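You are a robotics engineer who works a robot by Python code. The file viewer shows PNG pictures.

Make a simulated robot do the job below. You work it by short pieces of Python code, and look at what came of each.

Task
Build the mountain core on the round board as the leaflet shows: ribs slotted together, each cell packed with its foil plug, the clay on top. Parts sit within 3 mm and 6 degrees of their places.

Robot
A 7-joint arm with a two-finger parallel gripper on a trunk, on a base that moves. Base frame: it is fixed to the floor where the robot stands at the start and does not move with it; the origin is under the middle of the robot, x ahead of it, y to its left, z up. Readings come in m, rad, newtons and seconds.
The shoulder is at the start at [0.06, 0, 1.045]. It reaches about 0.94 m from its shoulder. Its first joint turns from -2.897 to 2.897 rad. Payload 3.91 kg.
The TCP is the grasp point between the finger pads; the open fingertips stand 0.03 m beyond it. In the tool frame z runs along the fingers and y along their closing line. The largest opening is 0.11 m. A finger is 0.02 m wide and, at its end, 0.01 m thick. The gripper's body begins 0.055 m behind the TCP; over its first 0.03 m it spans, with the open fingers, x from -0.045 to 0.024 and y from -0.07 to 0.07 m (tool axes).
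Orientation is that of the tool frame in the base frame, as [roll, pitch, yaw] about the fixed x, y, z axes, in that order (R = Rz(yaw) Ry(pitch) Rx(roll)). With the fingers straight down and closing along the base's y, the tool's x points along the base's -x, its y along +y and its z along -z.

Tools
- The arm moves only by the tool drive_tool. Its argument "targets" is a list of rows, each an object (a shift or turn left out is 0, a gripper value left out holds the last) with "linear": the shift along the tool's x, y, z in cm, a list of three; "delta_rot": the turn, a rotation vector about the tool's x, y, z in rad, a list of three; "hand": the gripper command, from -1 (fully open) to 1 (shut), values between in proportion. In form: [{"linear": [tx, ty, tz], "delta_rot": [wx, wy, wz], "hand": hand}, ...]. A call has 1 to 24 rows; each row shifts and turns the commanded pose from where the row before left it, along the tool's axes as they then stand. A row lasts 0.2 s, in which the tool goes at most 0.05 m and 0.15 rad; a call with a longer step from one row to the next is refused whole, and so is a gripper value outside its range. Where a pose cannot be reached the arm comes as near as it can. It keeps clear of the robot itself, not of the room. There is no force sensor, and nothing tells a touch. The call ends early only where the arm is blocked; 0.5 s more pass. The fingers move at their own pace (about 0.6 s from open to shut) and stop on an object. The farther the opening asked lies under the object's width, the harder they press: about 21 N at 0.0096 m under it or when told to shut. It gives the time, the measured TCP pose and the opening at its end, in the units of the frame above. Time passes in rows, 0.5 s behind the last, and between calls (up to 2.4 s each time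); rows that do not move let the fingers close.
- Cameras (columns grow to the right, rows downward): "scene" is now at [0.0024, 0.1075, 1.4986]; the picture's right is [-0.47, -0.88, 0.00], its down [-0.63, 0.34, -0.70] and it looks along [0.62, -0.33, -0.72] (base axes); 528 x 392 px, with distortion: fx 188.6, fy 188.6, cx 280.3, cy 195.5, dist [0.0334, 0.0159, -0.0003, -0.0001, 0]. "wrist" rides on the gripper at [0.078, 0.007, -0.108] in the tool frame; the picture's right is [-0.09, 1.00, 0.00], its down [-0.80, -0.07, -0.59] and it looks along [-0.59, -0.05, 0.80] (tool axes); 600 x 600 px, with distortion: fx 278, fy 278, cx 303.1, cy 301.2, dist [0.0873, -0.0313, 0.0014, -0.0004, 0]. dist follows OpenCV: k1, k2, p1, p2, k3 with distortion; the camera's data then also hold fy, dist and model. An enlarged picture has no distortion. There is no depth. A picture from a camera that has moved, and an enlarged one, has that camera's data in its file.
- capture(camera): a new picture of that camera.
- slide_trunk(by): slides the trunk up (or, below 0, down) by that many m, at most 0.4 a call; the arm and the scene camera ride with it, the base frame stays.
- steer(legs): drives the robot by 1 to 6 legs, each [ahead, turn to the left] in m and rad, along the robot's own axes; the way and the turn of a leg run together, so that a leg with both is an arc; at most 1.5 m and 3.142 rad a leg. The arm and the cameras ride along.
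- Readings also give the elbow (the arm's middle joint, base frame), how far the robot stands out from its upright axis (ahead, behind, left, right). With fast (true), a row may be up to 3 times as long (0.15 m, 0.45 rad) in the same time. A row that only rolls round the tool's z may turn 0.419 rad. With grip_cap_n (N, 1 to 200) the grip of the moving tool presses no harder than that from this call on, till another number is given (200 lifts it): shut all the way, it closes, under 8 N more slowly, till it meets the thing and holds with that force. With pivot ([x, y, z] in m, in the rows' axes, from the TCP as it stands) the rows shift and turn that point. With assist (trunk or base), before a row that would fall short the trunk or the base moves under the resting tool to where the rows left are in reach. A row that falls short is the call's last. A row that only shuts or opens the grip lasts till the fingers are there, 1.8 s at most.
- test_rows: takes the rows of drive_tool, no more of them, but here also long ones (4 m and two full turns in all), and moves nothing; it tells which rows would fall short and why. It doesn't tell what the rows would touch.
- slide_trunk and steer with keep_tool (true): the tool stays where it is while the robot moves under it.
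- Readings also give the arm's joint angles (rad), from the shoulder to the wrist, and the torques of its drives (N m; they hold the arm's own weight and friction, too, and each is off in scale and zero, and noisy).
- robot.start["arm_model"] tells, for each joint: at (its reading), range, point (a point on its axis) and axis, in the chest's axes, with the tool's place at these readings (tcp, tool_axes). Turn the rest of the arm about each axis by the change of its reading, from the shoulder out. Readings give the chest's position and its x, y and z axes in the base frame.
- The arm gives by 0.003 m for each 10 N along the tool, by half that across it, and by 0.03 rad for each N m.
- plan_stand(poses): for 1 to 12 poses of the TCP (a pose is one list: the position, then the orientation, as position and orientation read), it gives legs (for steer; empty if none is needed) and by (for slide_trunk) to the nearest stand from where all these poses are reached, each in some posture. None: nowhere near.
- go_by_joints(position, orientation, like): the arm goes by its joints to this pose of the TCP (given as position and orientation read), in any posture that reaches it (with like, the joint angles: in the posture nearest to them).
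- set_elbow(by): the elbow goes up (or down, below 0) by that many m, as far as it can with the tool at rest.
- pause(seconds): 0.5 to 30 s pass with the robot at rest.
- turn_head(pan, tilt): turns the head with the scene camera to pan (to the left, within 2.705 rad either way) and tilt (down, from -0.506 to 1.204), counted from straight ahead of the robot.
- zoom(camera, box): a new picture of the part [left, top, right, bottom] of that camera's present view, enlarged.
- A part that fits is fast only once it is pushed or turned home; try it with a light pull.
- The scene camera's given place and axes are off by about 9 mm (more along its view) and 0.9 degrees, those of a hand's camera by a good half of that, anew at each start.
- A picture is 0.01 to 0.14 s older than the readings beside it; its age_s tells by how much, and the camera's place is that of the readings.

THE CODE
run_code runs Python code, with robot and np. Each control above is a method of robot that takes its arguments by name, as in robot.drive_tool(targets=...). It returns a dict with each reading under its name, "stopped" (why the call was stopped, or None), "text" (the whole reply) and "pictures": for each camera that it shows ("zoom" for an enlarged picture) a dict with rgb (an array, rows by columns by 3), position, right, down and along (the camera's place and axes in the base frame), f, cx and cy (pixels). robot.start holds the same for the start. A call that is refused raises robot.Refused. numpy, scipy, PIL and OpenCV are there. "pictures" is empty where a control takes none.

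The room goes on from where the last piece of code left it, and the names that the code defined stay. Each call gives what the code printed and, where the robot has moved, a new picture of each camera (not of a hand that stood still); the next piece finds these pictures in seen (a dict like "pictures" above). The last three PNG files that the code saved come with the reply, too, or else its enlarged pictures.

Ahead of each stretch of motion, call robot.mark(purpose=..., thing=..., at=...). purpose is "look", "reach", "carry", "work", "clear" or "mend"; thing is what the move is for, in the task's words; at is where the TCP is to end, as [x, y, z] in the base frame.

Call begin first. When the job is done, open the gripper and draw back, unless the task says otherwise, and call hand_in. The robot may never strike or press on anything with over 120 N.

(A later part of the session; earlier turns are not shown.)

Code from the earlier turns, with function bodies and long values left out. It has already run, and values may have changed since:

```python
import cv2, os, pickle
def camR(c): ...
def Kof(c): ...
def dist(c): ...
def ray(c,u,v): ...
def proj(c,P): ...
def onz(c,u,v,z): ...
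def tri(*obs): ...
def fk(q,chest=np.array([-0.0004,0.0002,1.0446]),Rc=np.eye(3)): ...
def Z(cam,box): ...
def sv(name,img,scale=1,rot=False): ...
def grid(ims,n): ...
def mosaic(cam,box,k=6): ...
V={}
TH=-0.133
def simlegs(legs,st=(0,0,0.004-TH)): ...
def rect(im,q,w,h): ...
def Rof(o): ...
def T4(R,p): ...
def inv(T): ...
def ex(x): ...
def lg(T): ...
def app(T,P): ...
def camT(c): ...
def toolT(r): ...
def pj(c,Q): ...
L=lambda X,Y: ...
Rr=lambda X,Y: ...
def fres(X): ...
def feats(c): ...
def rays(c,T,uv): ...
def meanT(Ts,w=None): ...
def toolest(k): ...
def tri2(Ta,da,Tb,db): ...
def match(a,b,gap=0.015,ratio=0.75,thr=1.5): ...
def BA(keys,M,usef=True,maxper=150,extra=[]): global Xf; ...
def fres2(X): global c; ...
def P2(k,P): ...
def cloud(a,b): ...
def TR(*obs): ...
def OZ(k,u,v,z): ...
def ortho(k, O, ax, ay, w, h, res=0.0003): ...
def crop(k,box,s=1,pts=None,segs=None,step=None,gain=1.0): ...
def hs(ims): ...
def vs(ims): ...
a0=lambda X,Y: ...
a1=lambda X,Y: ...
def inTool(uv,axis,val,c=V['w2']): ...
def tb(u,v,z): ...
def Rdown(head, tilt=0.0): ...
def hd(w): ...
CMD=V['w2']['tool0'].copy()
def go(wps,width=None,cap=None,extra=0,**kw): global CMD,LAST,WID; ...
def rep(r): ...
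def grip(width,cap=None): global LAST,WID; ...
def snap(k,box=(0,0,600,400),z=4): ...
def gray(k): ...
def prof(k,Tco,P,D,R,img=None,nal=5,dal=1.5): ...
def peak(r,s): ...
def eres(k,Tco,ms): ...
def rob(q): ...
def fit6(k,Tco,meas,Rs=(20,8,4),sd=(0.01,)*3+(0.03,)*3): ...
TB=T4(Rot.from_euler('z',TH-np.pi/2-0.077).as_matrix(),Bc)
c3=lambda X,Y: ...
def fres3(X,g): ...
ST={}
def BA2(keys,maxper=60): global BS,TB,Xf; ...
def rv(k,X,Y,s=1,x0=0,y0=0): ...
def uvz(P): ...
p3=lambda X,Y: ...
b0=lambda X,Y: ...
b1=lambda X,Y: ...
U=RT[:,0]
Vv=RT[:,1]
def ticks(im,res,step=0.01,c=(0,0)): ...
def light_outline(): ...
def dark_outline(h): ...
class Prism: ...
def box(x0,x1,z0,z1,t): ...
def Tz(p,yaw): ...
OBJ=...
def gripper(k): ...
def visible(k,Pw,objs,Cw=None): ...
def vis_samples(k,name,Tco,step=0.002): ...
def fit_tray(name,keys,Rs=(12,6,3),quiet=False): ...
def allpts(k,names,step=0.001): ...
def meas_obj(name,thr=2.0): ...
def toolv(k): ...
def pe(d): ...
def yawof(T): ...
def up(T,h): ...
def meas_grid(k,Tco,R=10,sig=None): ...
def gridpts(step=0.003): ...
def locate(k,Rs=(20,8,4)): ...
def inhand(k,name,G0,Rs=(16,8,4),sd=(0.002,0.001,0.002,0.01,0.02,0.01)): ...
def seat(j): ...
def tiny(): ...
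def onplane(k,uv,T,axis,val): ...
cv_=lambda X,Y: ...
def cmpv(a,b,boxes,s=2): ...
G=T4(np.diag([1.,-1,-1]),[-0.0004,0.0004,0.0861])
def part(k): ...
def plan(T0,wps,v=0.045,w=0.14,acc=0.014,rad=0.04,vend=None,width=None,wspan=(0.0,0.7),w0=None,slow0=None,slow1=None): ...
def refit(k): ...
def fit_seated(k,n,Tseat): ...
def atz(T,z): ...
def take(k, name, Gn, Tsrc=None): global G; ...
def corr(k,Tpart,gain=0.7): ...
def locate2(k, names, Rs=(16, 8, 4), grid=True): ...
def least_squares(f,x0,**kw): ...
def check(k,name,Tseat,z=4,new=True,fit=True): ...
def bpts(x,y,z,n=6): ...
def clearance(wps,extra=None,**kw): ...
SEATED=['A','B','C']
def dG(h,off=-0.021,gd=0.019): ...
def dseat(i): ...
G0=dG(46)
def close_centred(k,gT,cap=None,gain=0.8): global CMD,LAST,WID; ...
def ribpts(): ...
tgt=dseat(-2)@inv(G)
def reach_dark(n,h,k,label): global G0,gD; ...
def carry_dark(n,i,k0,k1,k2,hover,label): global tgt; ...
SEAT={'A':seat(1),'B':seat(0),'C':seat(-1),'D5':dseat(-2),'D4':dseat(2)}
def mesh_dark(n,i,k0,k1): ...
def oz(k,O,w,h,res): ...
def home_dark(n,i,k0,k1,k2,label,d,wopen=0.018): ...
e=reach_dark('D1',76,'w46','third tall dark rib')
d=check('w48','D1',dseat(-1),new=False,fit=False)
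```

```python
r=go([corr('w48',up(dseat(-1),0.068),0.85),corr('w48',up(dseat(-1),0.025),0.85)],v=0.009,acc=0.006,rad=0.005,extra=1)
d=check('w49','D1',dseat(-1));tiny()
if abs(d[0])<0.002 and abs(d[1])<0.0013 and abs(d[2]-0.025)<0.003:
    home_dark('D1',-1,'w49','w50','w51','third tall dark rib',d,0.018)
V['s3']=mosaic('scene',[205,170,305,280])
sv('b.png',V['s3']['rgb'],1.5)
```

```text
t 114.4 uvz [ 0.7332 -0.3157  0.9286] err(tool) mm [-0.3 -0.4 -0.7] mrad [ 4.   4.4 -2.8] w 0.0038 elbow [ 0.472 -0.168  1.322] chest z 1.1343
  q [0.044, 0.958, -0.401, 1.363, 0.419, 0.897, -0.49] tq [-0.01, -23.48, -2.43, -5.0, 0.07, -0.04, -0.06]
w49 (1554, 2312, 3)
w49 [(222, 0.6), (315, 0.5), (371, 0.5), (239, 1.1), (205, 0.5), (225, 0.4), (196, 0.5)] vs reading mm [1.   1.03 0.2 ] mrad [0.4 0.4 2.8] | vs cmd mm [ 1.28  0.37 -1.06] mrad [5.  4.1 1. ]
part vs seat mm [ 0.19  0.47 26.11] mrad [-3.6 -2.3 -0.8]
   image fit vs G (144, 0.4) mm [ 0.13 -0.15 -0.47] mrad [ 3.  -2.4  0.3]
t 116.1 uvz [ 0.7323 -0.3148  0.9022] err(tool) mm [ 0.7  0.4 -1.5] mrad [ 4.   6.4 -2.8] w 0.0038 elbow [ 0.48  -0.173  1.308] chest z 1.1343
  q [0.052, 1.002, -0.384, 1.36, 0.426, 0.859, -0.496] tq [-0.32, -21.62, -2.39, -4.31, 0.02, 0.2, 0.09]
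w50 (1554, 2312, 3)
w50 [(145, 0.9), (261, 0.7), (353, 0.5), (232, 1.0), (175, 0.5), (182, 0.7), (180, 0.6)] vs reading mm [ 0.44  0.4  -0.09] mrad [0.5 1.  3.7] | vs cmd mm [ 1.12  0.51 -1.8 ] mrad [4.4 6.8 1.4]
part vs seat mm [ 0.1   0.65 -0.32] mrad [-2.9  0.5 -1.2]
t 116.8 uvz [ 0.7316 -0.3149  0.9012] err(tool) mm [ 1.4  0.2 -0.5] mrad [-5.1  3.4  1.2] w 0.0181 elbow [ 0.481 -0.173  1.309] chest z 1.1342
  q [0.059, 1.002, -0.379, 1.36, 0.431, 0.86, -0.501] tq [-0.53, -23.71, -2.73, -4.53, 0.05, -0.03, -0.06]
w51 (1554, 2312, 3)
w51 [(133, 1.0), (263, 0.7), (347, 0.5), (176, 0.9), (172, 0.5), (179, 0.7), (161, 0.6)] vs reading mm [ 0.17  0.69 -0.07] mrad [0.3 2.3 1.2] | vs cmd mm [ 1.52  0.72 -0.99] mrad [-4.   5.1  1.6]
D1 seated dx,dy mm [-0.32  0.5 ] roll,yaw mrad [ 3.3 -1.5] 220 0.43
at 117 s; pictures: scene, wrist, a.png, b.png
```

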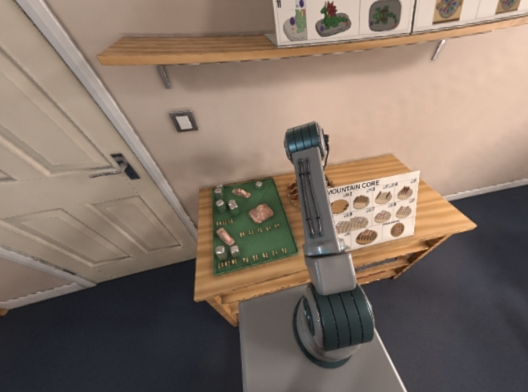

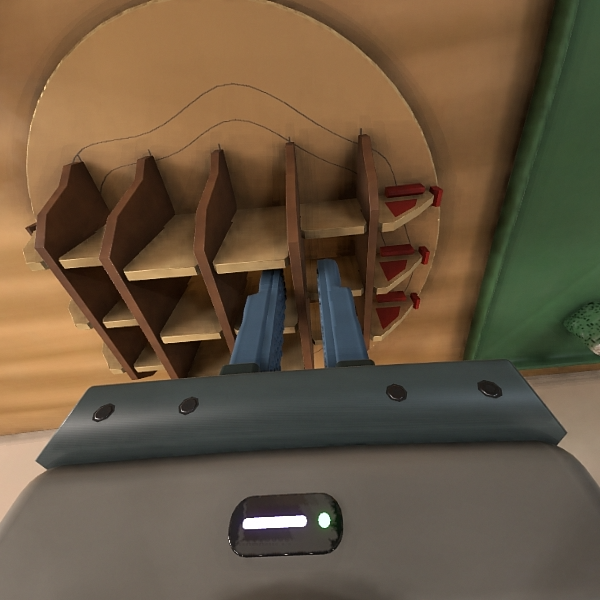

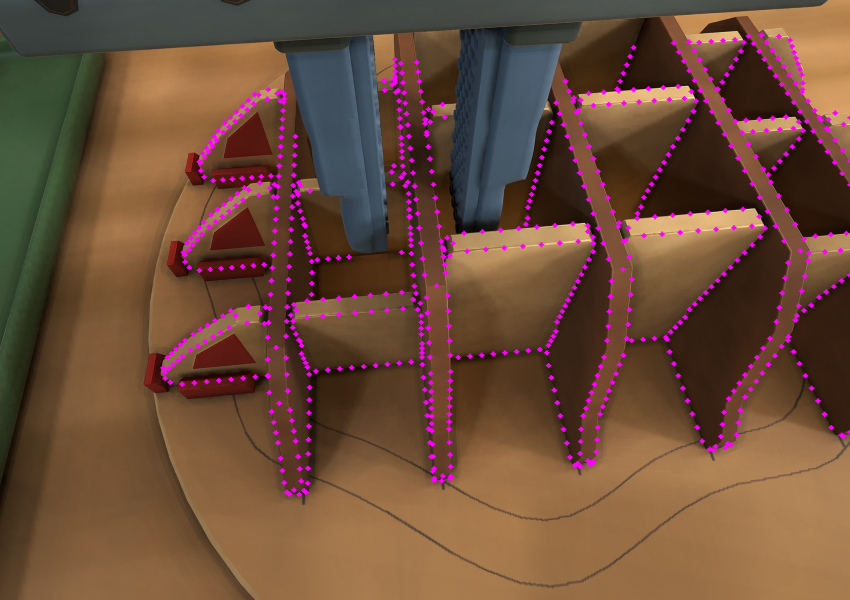

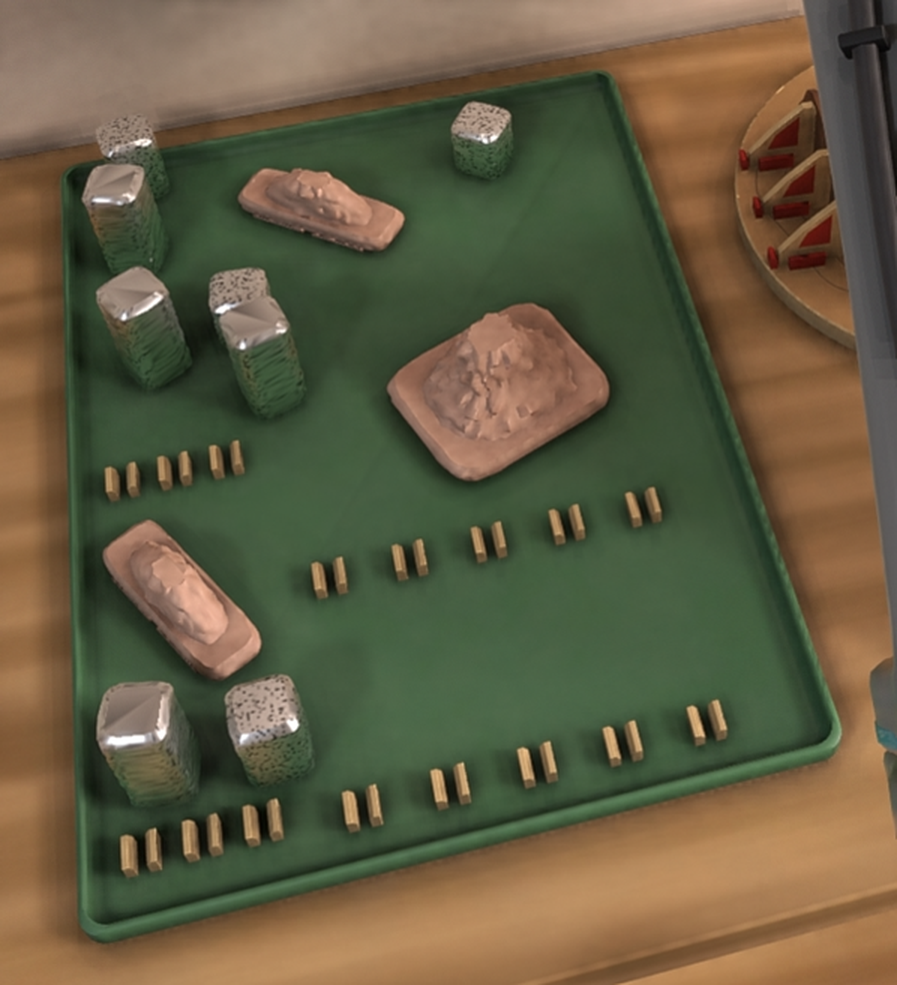

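```python
V['s3']['T']=camT(V['s3'])@ex(ST['g'][6:12])
q3=lambda X,Y:('s3',X/1.5,Y/1.5)
tops=dict(P1=[q3(482,117),('s0',380,196),('s1',342,156),p3(696,203)],
 P2=[q3(126,130),('s0',148,214),('s1',90,163),p3(203,160)],
 P3=[q3(111,182),('s0',146,239),('s1',79,195),p3(97,239)],
 P4=[q3(131,290),('s0',166,299),('s1',88,269)],
 P5=[q3(238,287),('s0',232,300),('s1',167,269),p3(236,430)],
 P6=[q3(251,318),('s0',251,309),('s1',174,288),p3(150,527)],
 P7=[q3(135,706),('s0',205,532),('s1',85,555)],
 P8=[q3(261,700),('s0',285,529),('s1',178,552)])
PL={}
for n,o in tops.items():
    P,e=TR(*o);PL[n]=P;print(n,uvz(P),'h',round((P[2]-0.8044)*1000,1),e)
vw=dict(P1=['s3','w3','w24'],P2=['s3','s0','w3'],P3=['s3','s0','w3'],P4=['s3','s0','s1'],P5=['s3','s0','w3'],P6=['s3','s0','w3'],P7=['s3','s0','w46'],P8=['s3','s0','w46'])
ims=[vs([ticks(ortho(k,PL[n],-Vv,U,220,220,0.00025),0.00025) for k in vw[n]]) for n in PL]
sv('a.png',hs(ims))
```

```text
P1 [ 0.859  -0.0774  0.8431] h 38.7 [0.8, 0.7, 0.7, 1.0]
P2 [0.8935 0.1361 0.8552] h 50.8 [0.4, 1.1, 0.9, 1.4]
P3 [0.8328 0.1425 0.8724] h 68.0 [1.1, 1.2, 0.9, 1.2]
P4 [0.7481 0.1373 0.869 ] h 64.6 [0.6, 0.4, 0.7]
P5 [0.7603 0.0836 0.842 ] h 37.6 [0.7, 1.1, 1.0, 1.7]
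P6 [0.7087 0.0744 0.8713] h 66.9 [0.4, 1.9, 1.3, 1.5]
P7 [0.4944 0.1472 0.8693] h 64.9 [0.8, 0.9, 0.6]
P8 [0.495  0.0946 0.8472] h 42.8 [0.6, 0.8, 0.4]
at 117 s; pictures: a.png
```

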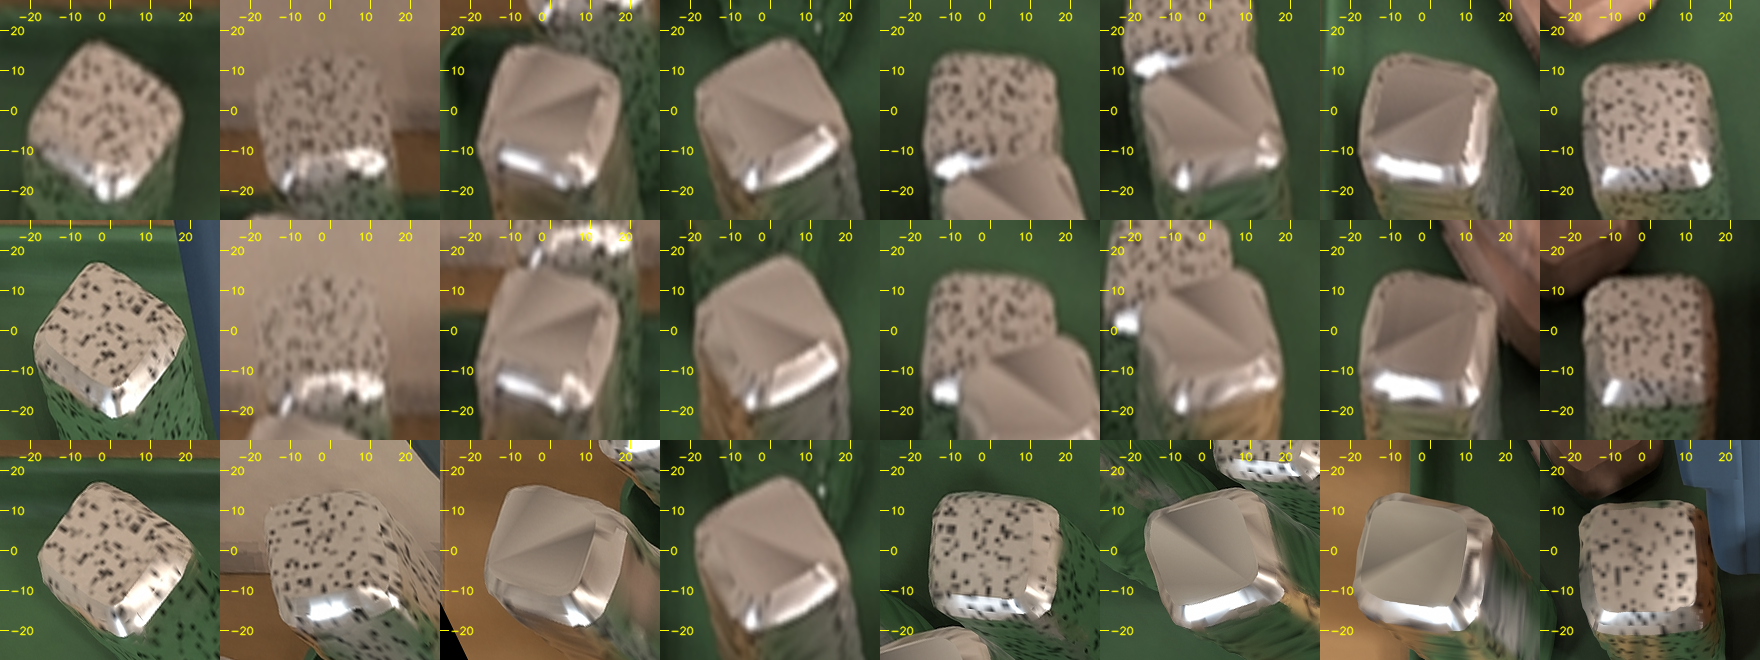

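```python
def sweep(P,keys,half=0.009,dz=0.012):
    k0=keys[0];o=V[k0]['T'][:3,3];best=[]
    for z in np.arange(P[2]-dz,P[2]+dz,0.0003):
        Q=o+(P-o)*(z-o[2])/(P[2]-o[2]);n=int(2*half/0.0003)
        ims=[cv2.GaussianBlur(cv2.cvtColor(ortho(k,Q,-Vv,U,n,n,0.0003),cv2.COLOR_RGB2GRAY).astype(np.float32),(0,0),1.5) for k in keys]
        best.append((np.mean([np.corrcoef(ims[0].ravel(),b.ravel())[0,1] for b in ims[1:]]),z))
    return max(best)
for n,keys in dict(P1=['w3','s0','s1','w24'],P2=['w3','s0','s1'],P3=['w3','s0','s1'],P4=['s0','s1','s3'],P5=['w3','s1','s3'],P6=['w3','s0','s1'],P7=['w46','s0','s1','w40'],P8=['w46','s0','s1','w40']).items():
    c_,z=sweep(PL[n],keys);print(n,round(c_,2),round((z-0.8044)*1000,1))
for p in [(75,180),(600,146),(1000,122),(1500,88),(1860,68)]:
    k,u_,v_=p3(*p);print('table back edge',uvz(OZ(k,u_,v_,0.7995)))
Tt=toolv('w0')
def wire(x,y,z):
    c=np.array([[a,b,c_] for a in x for b in y for c_ in z]);c=app(Tt,c)
    return [(c[i],c[j]) for i in range(8) for j in range(i+1,8) if bin(i^j).count('1')==1]
sg=wire((-0.045,0.024),(-0.07,0.07),(-0.085,-0.055))+[s_+((255,255,0),) for s_ in wire((0.04,0.115),(-0.045,0.06),(-0.15,-0.085))]
Tt=toolv('w1')
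sg1=wire((-0.045,0.024),(-0.07,0.07),(-0.085,-0.055))
sv('a.png',hs([crop('s0',[900,0,1336,520],1.5,segs=sg)]))
z=Z('scene',[270,110,358,176]);sv('b.png',z['rgb'],1.5)
```

```text
P1 0.89 39.3
P2 0.87 51.4
P3 0.94 68.9
P4 0.93 69.7
P5 0.9 39.1
P6 0.99 69.0
P7 0.44 65.5
P8 0.61 51.2
table back edge [0.9511 0.2562 0.7995]
table back edge [ 0.9504 -0.0118  0.7995]
table back edge [ 0.9483 -0.2273  0.7995]
table back edge [ 0.9488 -0.5127  0.7995]
table back edge [ 0.9455 -0.7274  0.7995]
at 117 s; pictures: a.png, b.png
```

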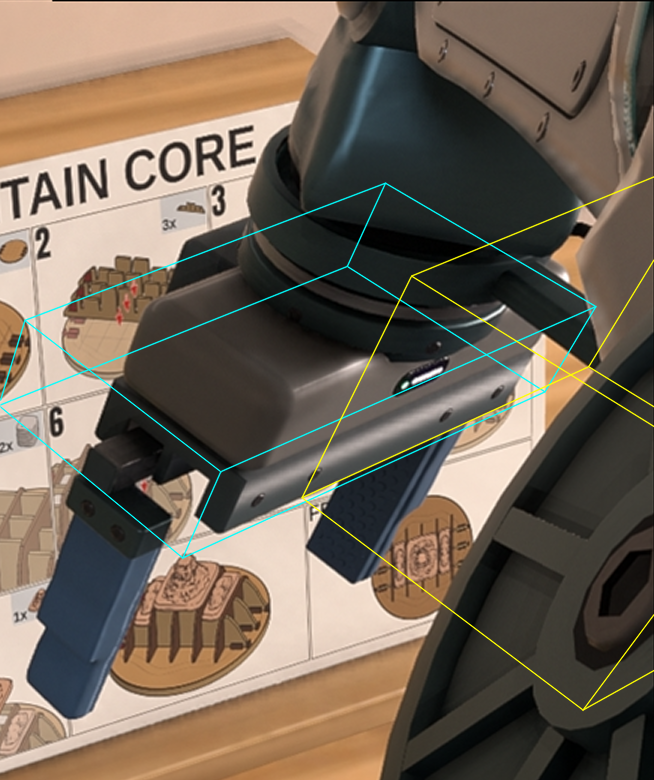

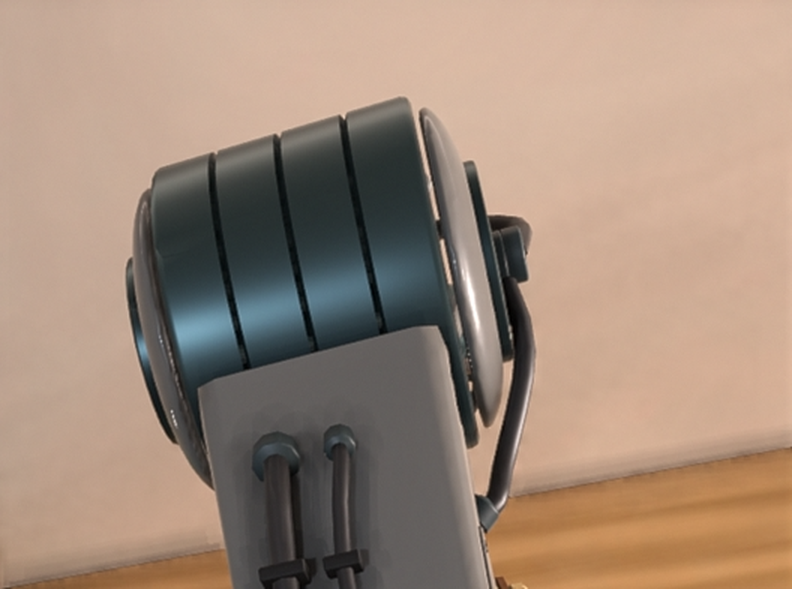

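```python
ZT=0.8044
PH=dict(P1=39,P2=51,P3=69,P4=69,P5=39,P6=69,P7=69,P8=51)
kb=dict(P1='w3',P2='w3',P3='w3',P4='s1',P5='w3',P6='w3',P7='w46',P8='w46')
for n,o in tops.items():
    PL[n]=np.mean([OZ(*q,ZT+PH[n]/1000) for q in o[:3]],0)
PY=dict(P1=-38,P2=5,P3=-15,P4=30,P5=-7,P6=17,P7=-8,P8=0)
def rsq(a,r,n=6):
    return np.array([[sx*(a-r)+r*np.cos(t),sy*(a-r)+r*np.sin(t)] for (sx,sy,t0) in [(1,1,0),(-1,1,1),(-1,-1,2),(1,-1,3)] for t in (t0+np.linspace(0,1,n))*np.pi/2])
def plugview(n,k,res=0.00012,w=440):
    im=ticks(ortho(k,PL[n],-Vv,U,w,w,res),res,0.005)
    a=np.radians(PY[n]);q=rsq(0.0128,0.004)@np.array([[np.cos(a),np.sin(a)],[-np.sin(a),np.cos(a)]])
    for p in q: cv2.circle(im,(int((w/2+p[0]/res)*16),int((w/2-p[1]/res)*16)),24,(255,0,255),-1,cv2.LINE_AA,4)
    cv2.putText(im,n,(w-40,w-10),0,0.7,(255,255,255),2);return im
sv('a.png',grid([plugview(n,kb[n]) for n in PL],4))
```

```text
at 117 s; pictures: a.png
```

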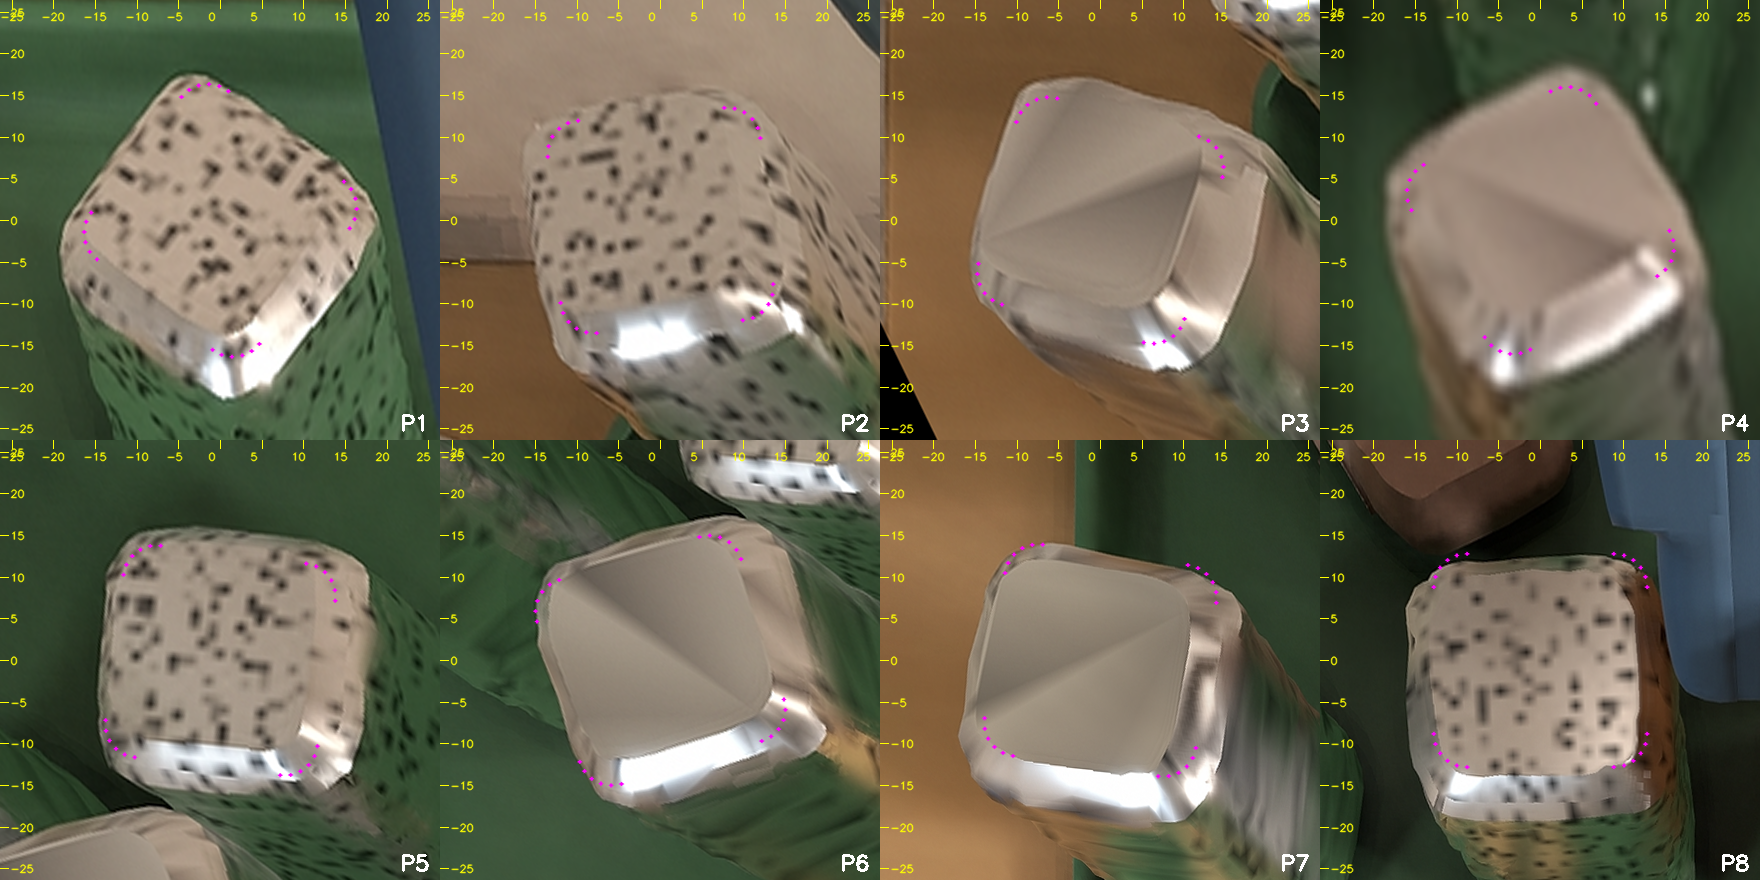

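```python
offs=dict(P1=(-0.5,1.3),P2=(-1.3,2.3),P3=(-1.5,3.3),P4=(-0.8,2.3),P5=(-0.3,2),P6=(0.3,1.7),P7=(-2,-0.7),P8=(-0.7,-1.5))
PY=dict(P1=-37,P2=8,P3=-16,P4=31,P5=-5,P6=18.5,P7=-10,P8=1)
for n,(a,b) in offs.items(): PL[n]=PL[n]+(-Vv*a+U*b)/1000;print(n,uvz(PL[n]),PH[n],PY[n])
PM={h:Prism(np.array([(-15.5,0),(15.5,0),(15.5,h-3.5),(12,h),(-12,h),(-15.5,h-3.5)])/1000,0.031) for h in (39,51,69)}
def plugT(n,head): return Tz([PL[n][0],PL[n][1],ZT],TH+np.radians(head))
def plugG(h,tilt=0.,xoff=0.,gd=0.009):
    # plug in the tool frame: fingertip middle gd under its top, xoff ahead of its axis
    R=Rdown(0,np.radians(tilt));tip=np.array([xoff,0,h/1000-gd]);return inv(T4(R,tip-0.030*R[:,2]))
def cell(i,j,head): return TB@Tz([i*0.021+0.0003,j*0.021,0],np.radians(head)+np.pi/2)
def tryrows(wps,**kw):
    rows=[];P=CMD
    for T in wps:
        d=lg(inv(P)@T);rows.append(dict(linear=list(d[:3]*100),delta_rot=list(d[3:])));P=T
    print(robot.test_rows(targets=rows)['text'])
for n,hd_,t in [('P1',-37,0),('P2',8,22),('P3',-16,10),('P3',-16,6),('P5',-5,0)]:
    g=plugT(n,hd_)@inv(plugG(PH[n],t));w=g[:3,3]-0.205*g[:3,2];sh=np.array(LAST['chest position'])+0.06*np.array(LAST['chest axes'][0])
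    print(n,t,'shoulder-wrist',np.linalg.norm(w-sh).round(4),end=' ');tryrows([atz(CMD,0.96),atz(g,0.97),g])
print(np.degrees(yawof(cell(-3,1,-90))-TH));tiny()
```

```text
P1 [ 0.8595 -0.077   0.8434] 39 -37
P2 [0.8948 0.1372 0.8554] 51 8
P3 [0.8342 0.1437 0.8734] 69 -16
P4 [0.7457 0.1374 0.8734] 69 31
P5 [0.7601 0.0835 0.8434] 39 -5
P6 [0.7076 0.0738 0.8734] 69 18.5
P7 [0.4908 0.1485 0.8734] 69 -10
P8 [0.4881 0.0946 0.8554] 51 1
P1 0 shoulder-wrist 0.72 every row is in reach
P2 22 shoulder-wrist 0.7147 every row is in reach
P3 10 shoulder-wrist 0.7121 every row is in reach
P3 6 shoulder-wrist 0.7245 every row is in reach
P5 0 shoulder-wrist 0.6555 every row is in reach
-94.56275539416625
at 117 s; pictures: scene, wrist, a.png
```

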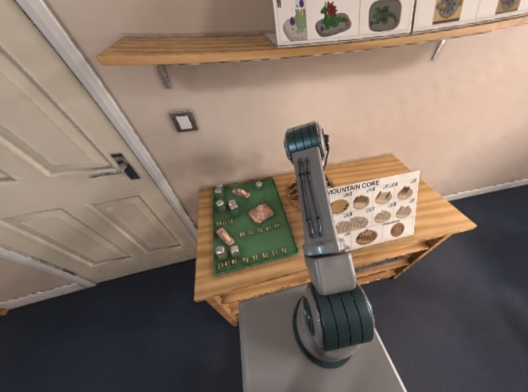

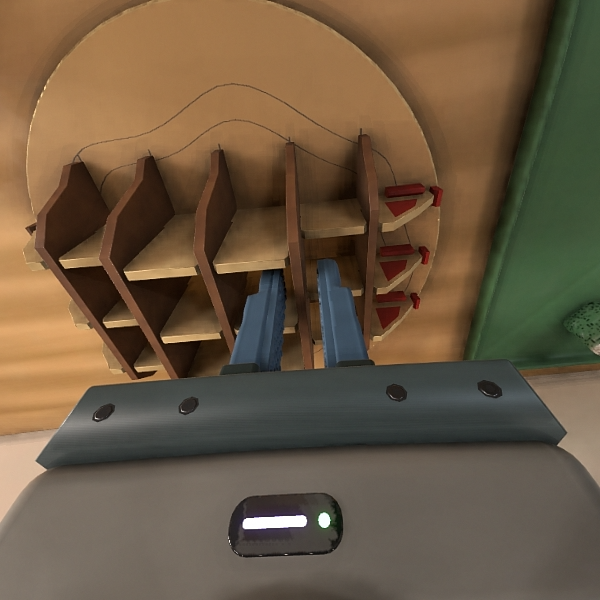

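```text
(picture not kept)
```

```python
def topview(k,T,h,res=0.0001,w=560,cellbox=False):
    O=app(T,[0,0,h/1000]);im=ticks(ortho(k,O,-T[:3,1],T[:3,0],w,w,res),res,0.005)
    for p in rsq(0.012,0.004): cv2.circle(im,(int((w/2+p[0]/res)*16),int((w/2-p[1]/res)*16)),24,(255,0,255),-1,cv2.LINE_AA,4)
    return im
def reach_plug(n,head,k,label,tilt=0.,xoff=0.,wopen=0.048,via=[],zt=0.96,dz=-0.0012,slow1=(0.035,0.013),gd=0.009):
    global G0,gP,TP
    G0=plugG(PH[n],tilt,xoff,gd);TP=plugT(n,head);gP=TP@inv(G0)
    wps=[atz(CMD,max(zt,CMD[2,3]+0.02))]+via+[atz(gP,zt),up(gP,dz)]
    kw=dict(rad=[0.02]+[0.06]*len(via)+[0.025],slow0=(0.02,0.02),slow1=slow1,width=wopen,wspan=(0.18,0.6))
    clearance(wps,**kw)
    robot.mark(purpose='reach',thing=label,at=list(gP[:3,3]))
    go(wps,extra=1,**kw)
    snap(k,z=4);e=lg(inv(gP)@toolv(k));print('tool vs grasp',pe(e))
    sv('a.png',hs([topview(k,TP,PH[n]),crop(k,[700,700,1600,1500],0.7)[::-1,::-1]]));return e
e=reach_plug('P1',-37,'w52','first short foil plug')
```

```text
rows 15 leaflet clearance 0.086 shelf 0.18
t 120.2 uvz [ 0.8583 -0.0765  0.863 ] err(tool) mm [ 1.2 -0.3  0.2] mrad [1.6 5.  1.8] w 0.0478 elbow [ 0.518 -0.069  1.164] chest z 1.1341
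  q [-0.227, 1.407, -0.478, 0.599, 0.508, 1.21, 0.574] tq [-0.42, -27.86, -2.07, -5.28, 0.04, 0.03, -0.05]
w52 (1554, 2312, 3)
tool vs grasp mm [ 1.11 -0.61  1.6 ] mrad [2.5 4.3 2. ]
at 120 s; pictures: scene, wrist, a.png
```

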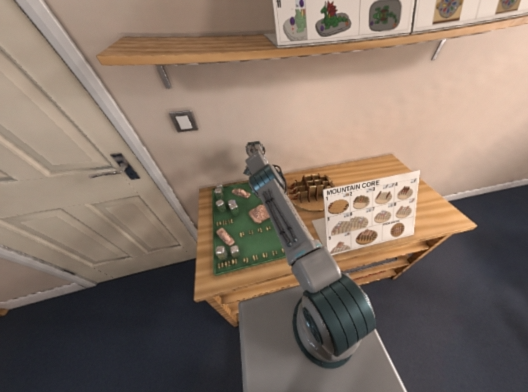

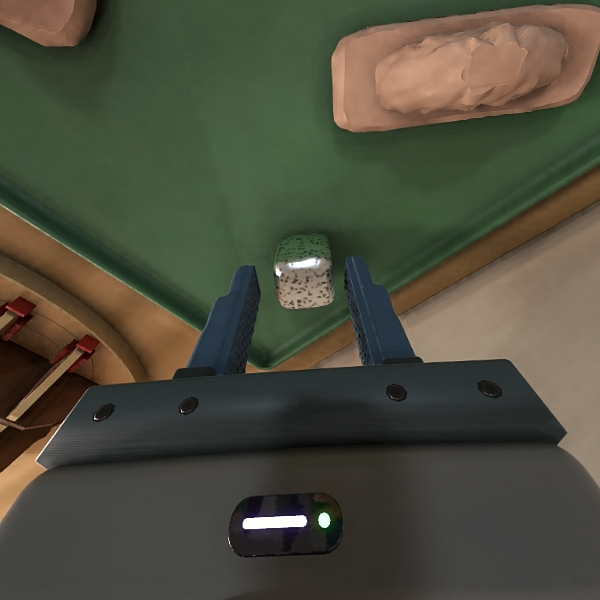

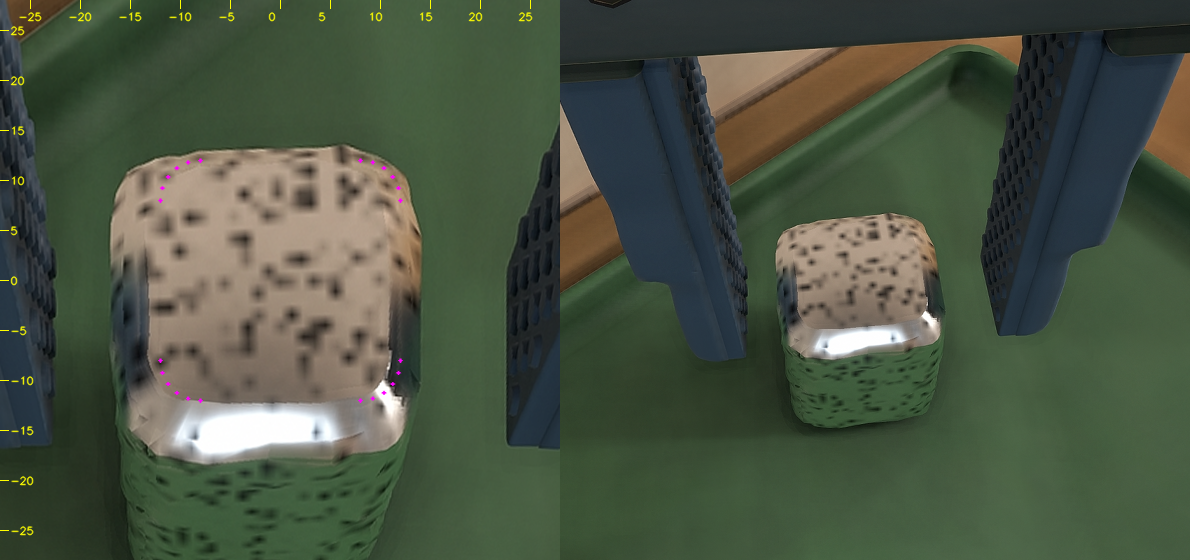

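```python
def close_plug(n,k0,k1,da=0.,dl=0.):
    # da, dl: where the picture shows the top, ahead and left of the expected place (mm)
    global G,TP
    TP=TP@ex(np.array([da/1000,dl/1000,0,0,0,0]))
    close_centred(k0,TP@inv(G0),cap=8)
    snap(k1,z=4)
    Gm=inv(meanT([toolv(k1),toolv(k0)],[1,1]))@TP;d=lg(inv(G0)@Gm)
    G=G0@ex(np.array([d[0],0,d[2],0,d[4],0]));G[1,3]=0.0003;print('G vs nominal',pe(lg(inv(G0)@G)))
    OBJ[n]=[PM[PH[n]],toolv(k1)@G]
    return topview(k1,toolv(k1)@G,PH[n])
im=close_plug('P1','w52','w53',0,1.1)
sv('a.png',hs([im,crop('w53',[700,700,1600,1500],0.7)[::-1,::-1]]))
```

```text
t 121.4 uvz [ 0.8588 -0.0746  0.8641] err(tool) mm [ 2.   0.1 -0.9] mrad [3.6 5.  1.8] w 0.032 elbow [ 0.521 -0.073  1.161] chest z 1.1341
  q [-0.225, 1.412, -0.478, 0.581, 0.506, 1.218, 0.581] tq [-0.06, -26.63, -2.02, -5.79, 0.0, 0.13, -0.05]
w53 (1554, 2312, 3)
G vs nominal mm [1.9 0.3 0.8] mrad [ 0.  -4.2  0. ]
at 121 s; pictures: scene, wrist, a.png
```

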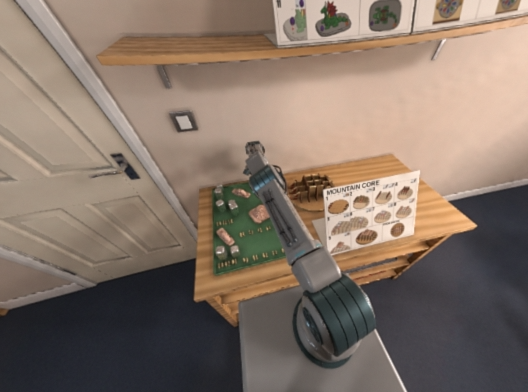

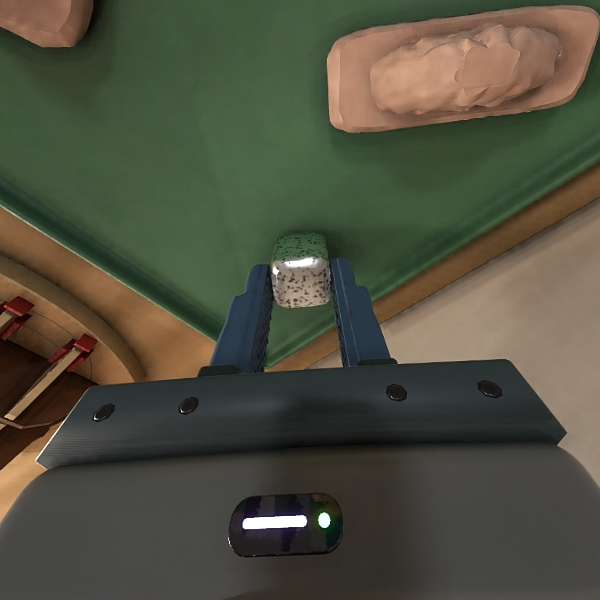

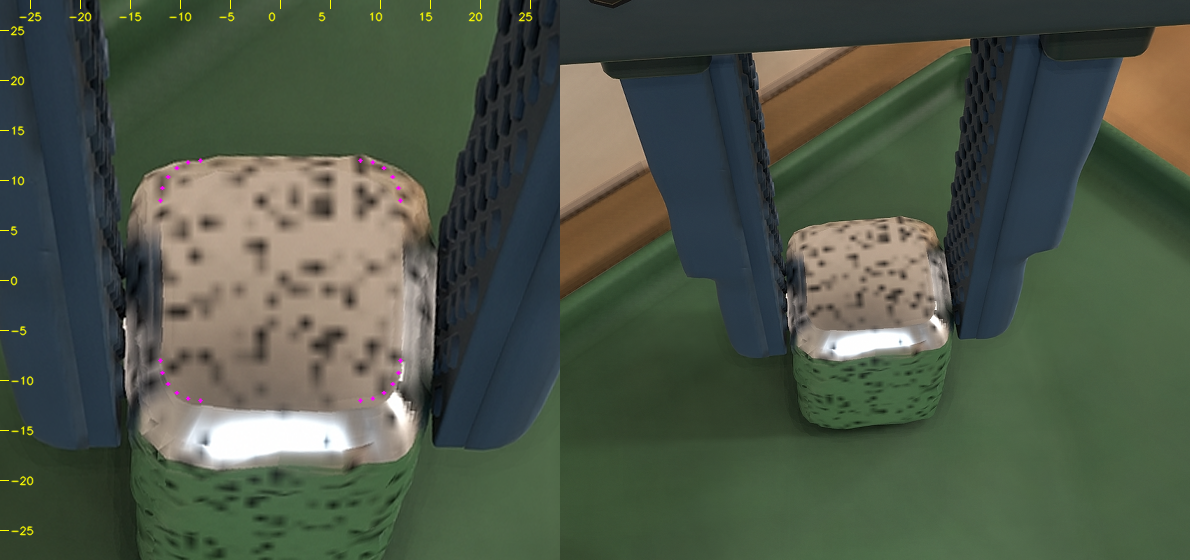

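```python
def carry_plug(n,Tc,rim,k,label,bias=0.,via=[],zb=0.905,lift_first=None):
    global tgt
    tgt=Tc@inv(G);dzb=zb-Tc[2,3]
    Th=Tc.copy();Th[:3,3]+=TB[:3,0]*bias+TB[:3,1]*0.001;th=Th@inv(G)
    wps=[up(CMD,zb-ZT)]+via+[up(th,dzb),up(th,rim+0.006)]
    kw=dict(rad=[0.025]+[0.06]*len(via)+[0.012],slow0=(0.012,0.012),slow1=(0.015,0.012))
    clearance(wps,**kw)
    robot.mark(purpose='carry',thing=label,at=list(up(tgt,0.018)[:3,3]))
    go(wps,extra=1,**kw)
    d=check(k,n,Tc,fit=False)
    sv('a.png',hs([topview(k,part(k),PH[n]),crop(k,[400,200,1900,1500],0.55,pts=allpts(k,SEATED,0.005))[::-1,::-1]]));return d
G=G@ex(np.array([-0.0007,0,0,0,0,0]))
Tc=cell(-3,1,-90)
d=carry_plug('P1',Tc,0.046,'w54','first short foil plug',bias=-0.002)
```

```text
rows 15 leaflet clearance 0.161 shelf 0.176
t 124.9 uvz [ 0.7761 -0.2962  0.9294] err(tool) mm [-1.1 -1.  -3. ] mrad [ 5.6 -5.2 -1.8] w 0.032 elbow [ 0.5   -0.129  1.272] chest z 1.135
  q [-0.098, 1.127, -0.672, 1.148, 0.686, 1.086, 1.031] tq [-0.34, -24.62, -4.8, -4.42, 0.07, -0.03, -0.09]
w54 (1554, 2312, 3)
w54 [(156, 0.9), (165, 0.2), (166, 0.4), (264, 1.0), (91, 0.7), (156, 0.3)] vs reading mm [0.39 0.37 1.27] mrad [-3.   3.4  2.2] | vs cmd mm [-0.76 -0.63 -1.72] mrad [ 3.1 -2.   0.3]
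part vs seat mm [-1.11  0.19 53.72] mrad [-3.1 -2.  -0.3]
at 125 s; pictures: scene, wrist, a.png
```

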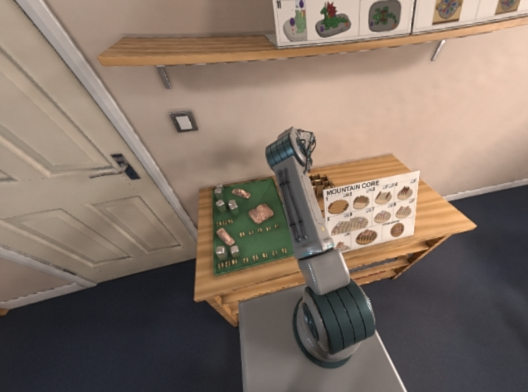

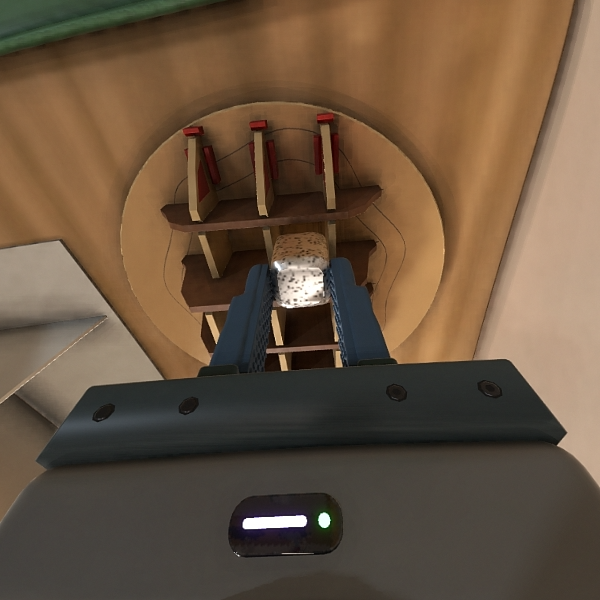

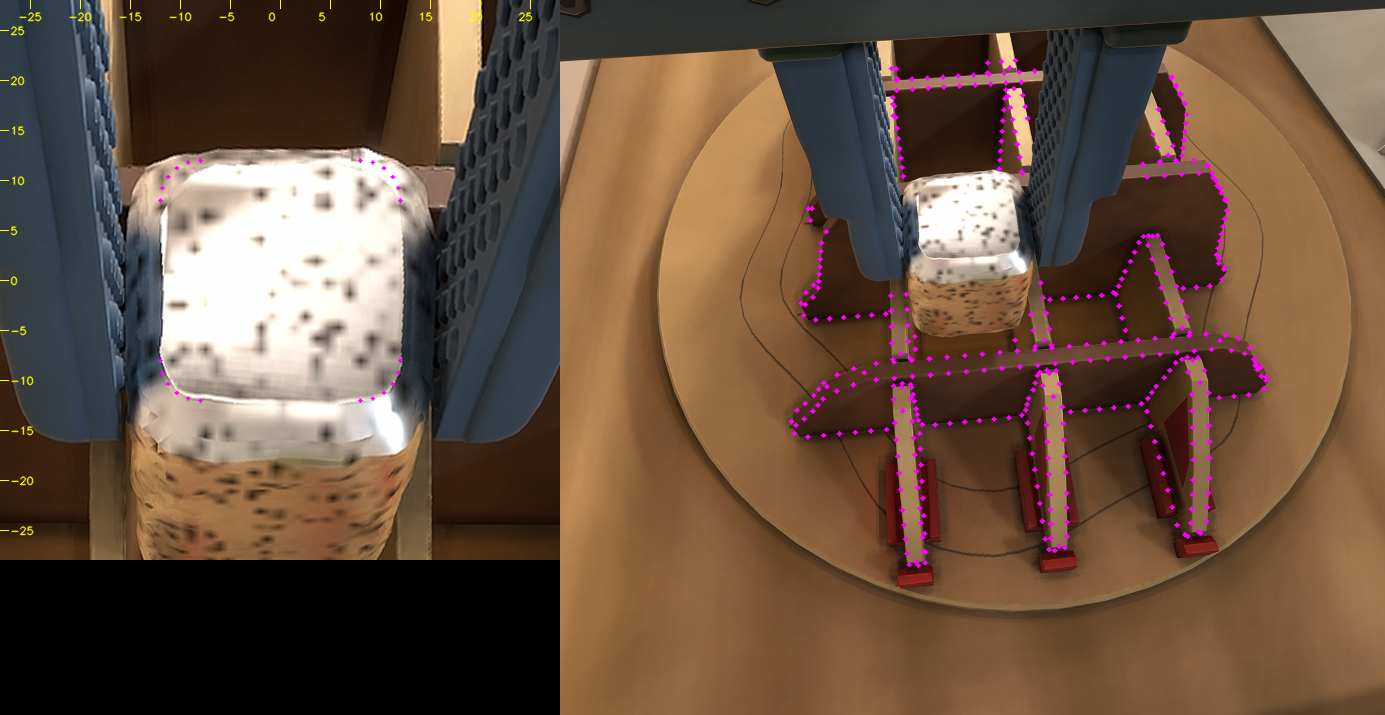

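```python
def tipz(Tt): return app(inv(TB)@Tt,[[0.01,0,0.03],[-0.01,0,0.03]])[:,2].min()
def sink_plug(n,Tc,rim,k0,k1,gap=0.0003):
    dz=rim+gap-tipz(Tc@inv(G))
    go([corr(k0,up(Tc,rim+0.001)),corr(k0,up(Tc,dz))],v=0.009,acc=0.006,rad=0.002,slow1=(0.004,0.004),extra=1)
    d=check(k1,n,Tc,fit=False);print('tip over rim mm',round((tipz(toolv(k1))-rim)*1000,1));return d
def drop_plug(n,Tc,k,label,wopen=0.040):
    robot.mark(purpose='clear',thing=label,at=list(atz(CMD,0.96)[:3,3]))
    grip(wopen)
    snap(k,z=4);OBJ[n][1]=Tc;locate2(k,SEATED)
    sv('a.png',hs([topview(k,Tc,PH[n]),crop(k,[700,500,1600,1400],0.7)[::-1,::-1]]))
d=sink_plug('P1',Tc,0.046,'w54','w55');tiny()
if max(abs(d[:2]))<0.0015 and d[2]<0.021: drop_plug('P1',Tc,'w56','first short foil plug')
```

```text
t 126.4 uvz [ 0.7763 -0.2953  0.8925] err(tool) mm [ 1.3 -0.4 -0.9] mrad [ 3.7  1.4 -0.6] w 0.032 elbow [ 0.506 -0.134  1.252] chest z 1.135
  q [-0.08, 1.175, -0.642, 1.145, 0.707, 1.037, 1.019] tq [-0.69, -24.43, -4.49, -4.28, 0.13, -0.05, -0.07]
w55 (1554, 2312, 3)
w55 [(104, 1.3), (106, 0.4), (141, 0.4), (253, 1.2), (12, 2.4), (164, 0.5)] vs reading mm [ 0.29 -0.04 -0.42] mrad [-1.5  3.9  0.8] | vs cmd mm [ 1.01 -0.3  -1.55] mrad [ 2.3  5.2 -0.2]
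part vs seat mm [-1.93  0.12 18.7 ] mrad [-0.2  6.7  0.5]
tip over rim mm 1.8
at 126 s; pictures: scene, wrist, a.png
```

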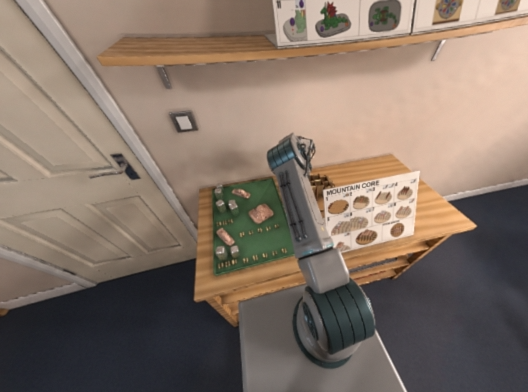

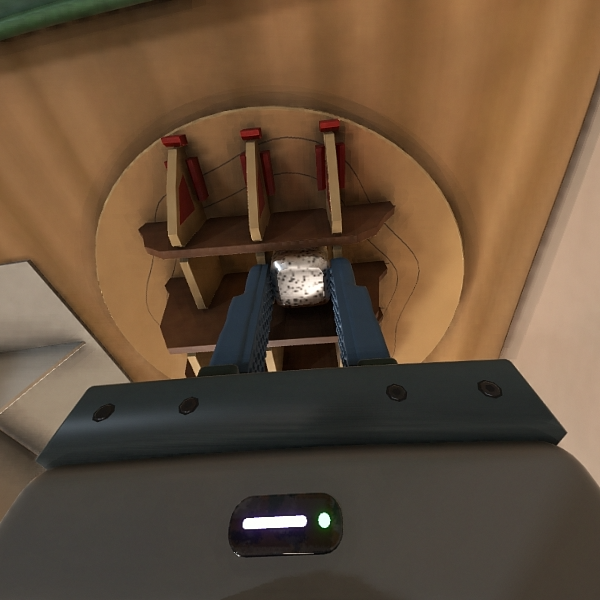

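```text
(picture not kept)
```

```python
def nudge(Tc,d,gain=1.0):
    C=CMD.copy();C[:3,3]+=Tc[:3,:2]@(-gain*d[:2]);go([C],v=0.003,acc=0.01)
nudge(Tc,d)
d=check('w56','P1',Tc,fit=False)
if max(abs(d[:2]))<0.0015: drop_plug('P1',Tc,'w57','first short foil plug')
```

```text
t 126.9 uvz [ 0.7756 -0.2981  0.8927] err(tool) mm [ 0.4 -0.7 -1.1] mrad [ 3.7  1.4 -0.6] w 0.032 elbow [ 0.508 -0.135  1.252] chest z 1.135
  q [-0.079, 1.176, -0.642, 1.145, 0.705, 1.037, 1.016] tq [-0.14, -24.68, -4.25, -4.46, 0.08, 0.03, -0.06]
w56 (1554, 2312, 3)
w56 [(110, 1.1), (109, 0.3), (142, 0.4), (252, 1.1), (15, 2.0), (168, 0.5)] vs reading mm [ 0.61 -0.17  0.59] mrad [-1.6  4.2  0.7] | vs cmd mm [ 1.14 -0.63 -1.2 ] mrad [ 2.6  5.  -0.2]
part vs seat mm [-0.11 -0.34 18.34] mrad [-0.5  6.4  0.4]
t 127.7 uvz [ 0.7758 -0.298   0.8925] err(tool) mm [ 0.5 -0.6 -0.9] mrad [ 3.7  1.4 -0.6] w 0.0425 elbow [ 0.508 -0.135  1.252] chest z 1.135
  q [-0.079, 1.176, -0.641, 1.143, 0.705, 1.037, 1.018] tq [-0.33, -24.53, -4.71, -4.54, 0.06, 0.06, -0.02]
w57 (1554, 2312, 3)
w57 [(143, 0.9), (137, 0.3), (139, 0.4), (253, 1.0), (7, 2.8), (156, 0.6)] vs reading mm [ 0.58 -0.23  0.66] mrad [-1.6  3.6  0.7] | vs cmd mm [ 1.27 -0.51 -0.93] mrad [ 2.6  4.4 -0.4]
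at 128 s; pictures: scene, wrist, a.png
```

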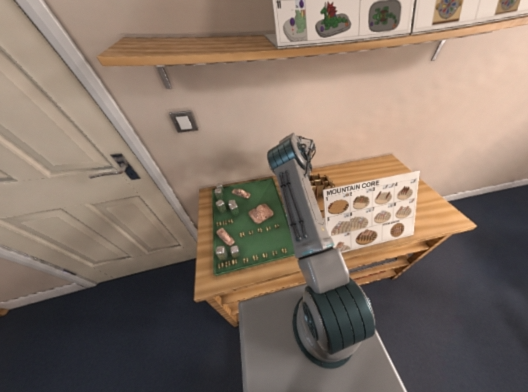

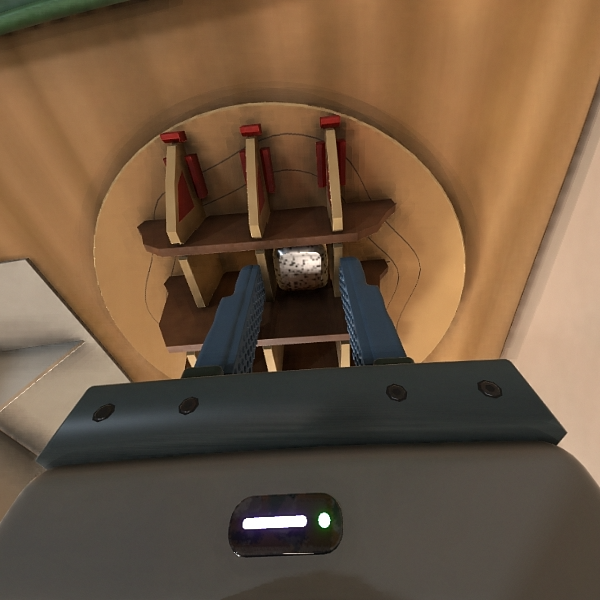

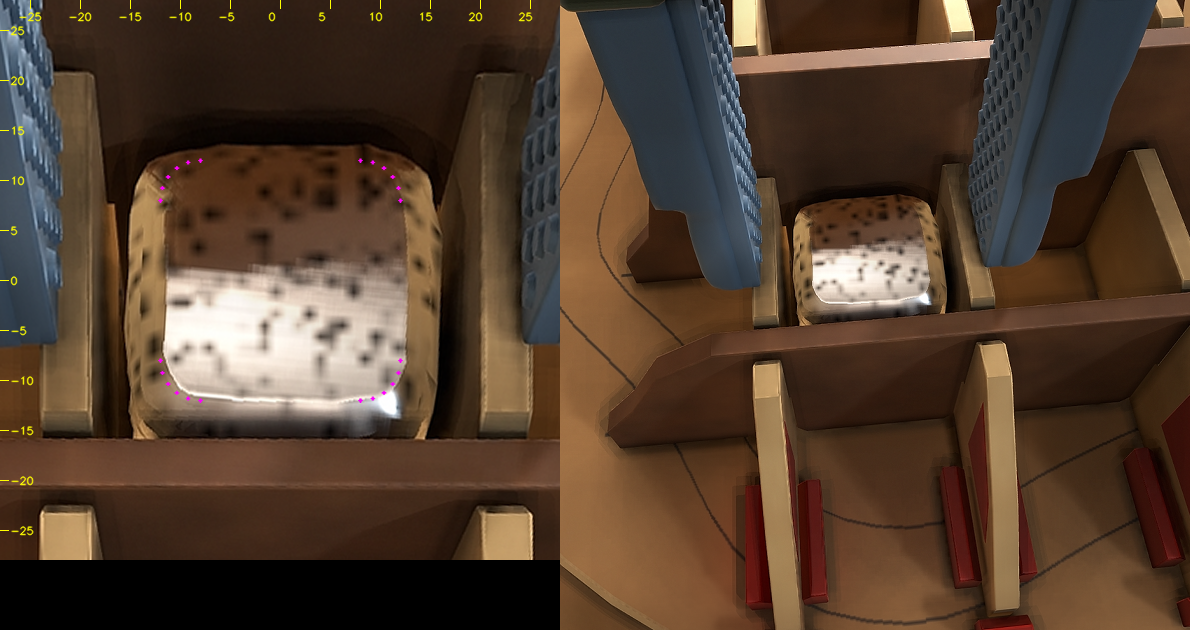

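```python
e=reach_plug('P5',-5,'w58','second short foil plug',xoff=0.003,wopen=0.040,dz=0.017,slow1=(0.025,0.012))
sv('b.png',V['w58']['rgb'][300:1500,500:2100],0.6,rot=True)
```

```text
rows 19 leaflet clearance 0.16 shelf 0.18
t 131.9 uvz [0.7635 0.0834 0.8822] err(tool) mm [-0.4  0.2 -0.8] mrad [ 3.6 -1.   1.3] w 0.0406 elbow [0.464 0.031 1.263] chest z 1.134
  q [-0.527, 1.129, -0.339, 1.124, 0.375, 0.948, 0.22] tq [-0.36, -24.76, -2.08, -5.31, 0.06, 0.16, 0.0]
w58 (1554, 2312, 3)
tool vs grasp mm [ -0.37  -0.03 -17.93] mrad [ 3.4 -0.9  1. ]
at 132 s; pictures: scene, wrist, a.png, b.png
```

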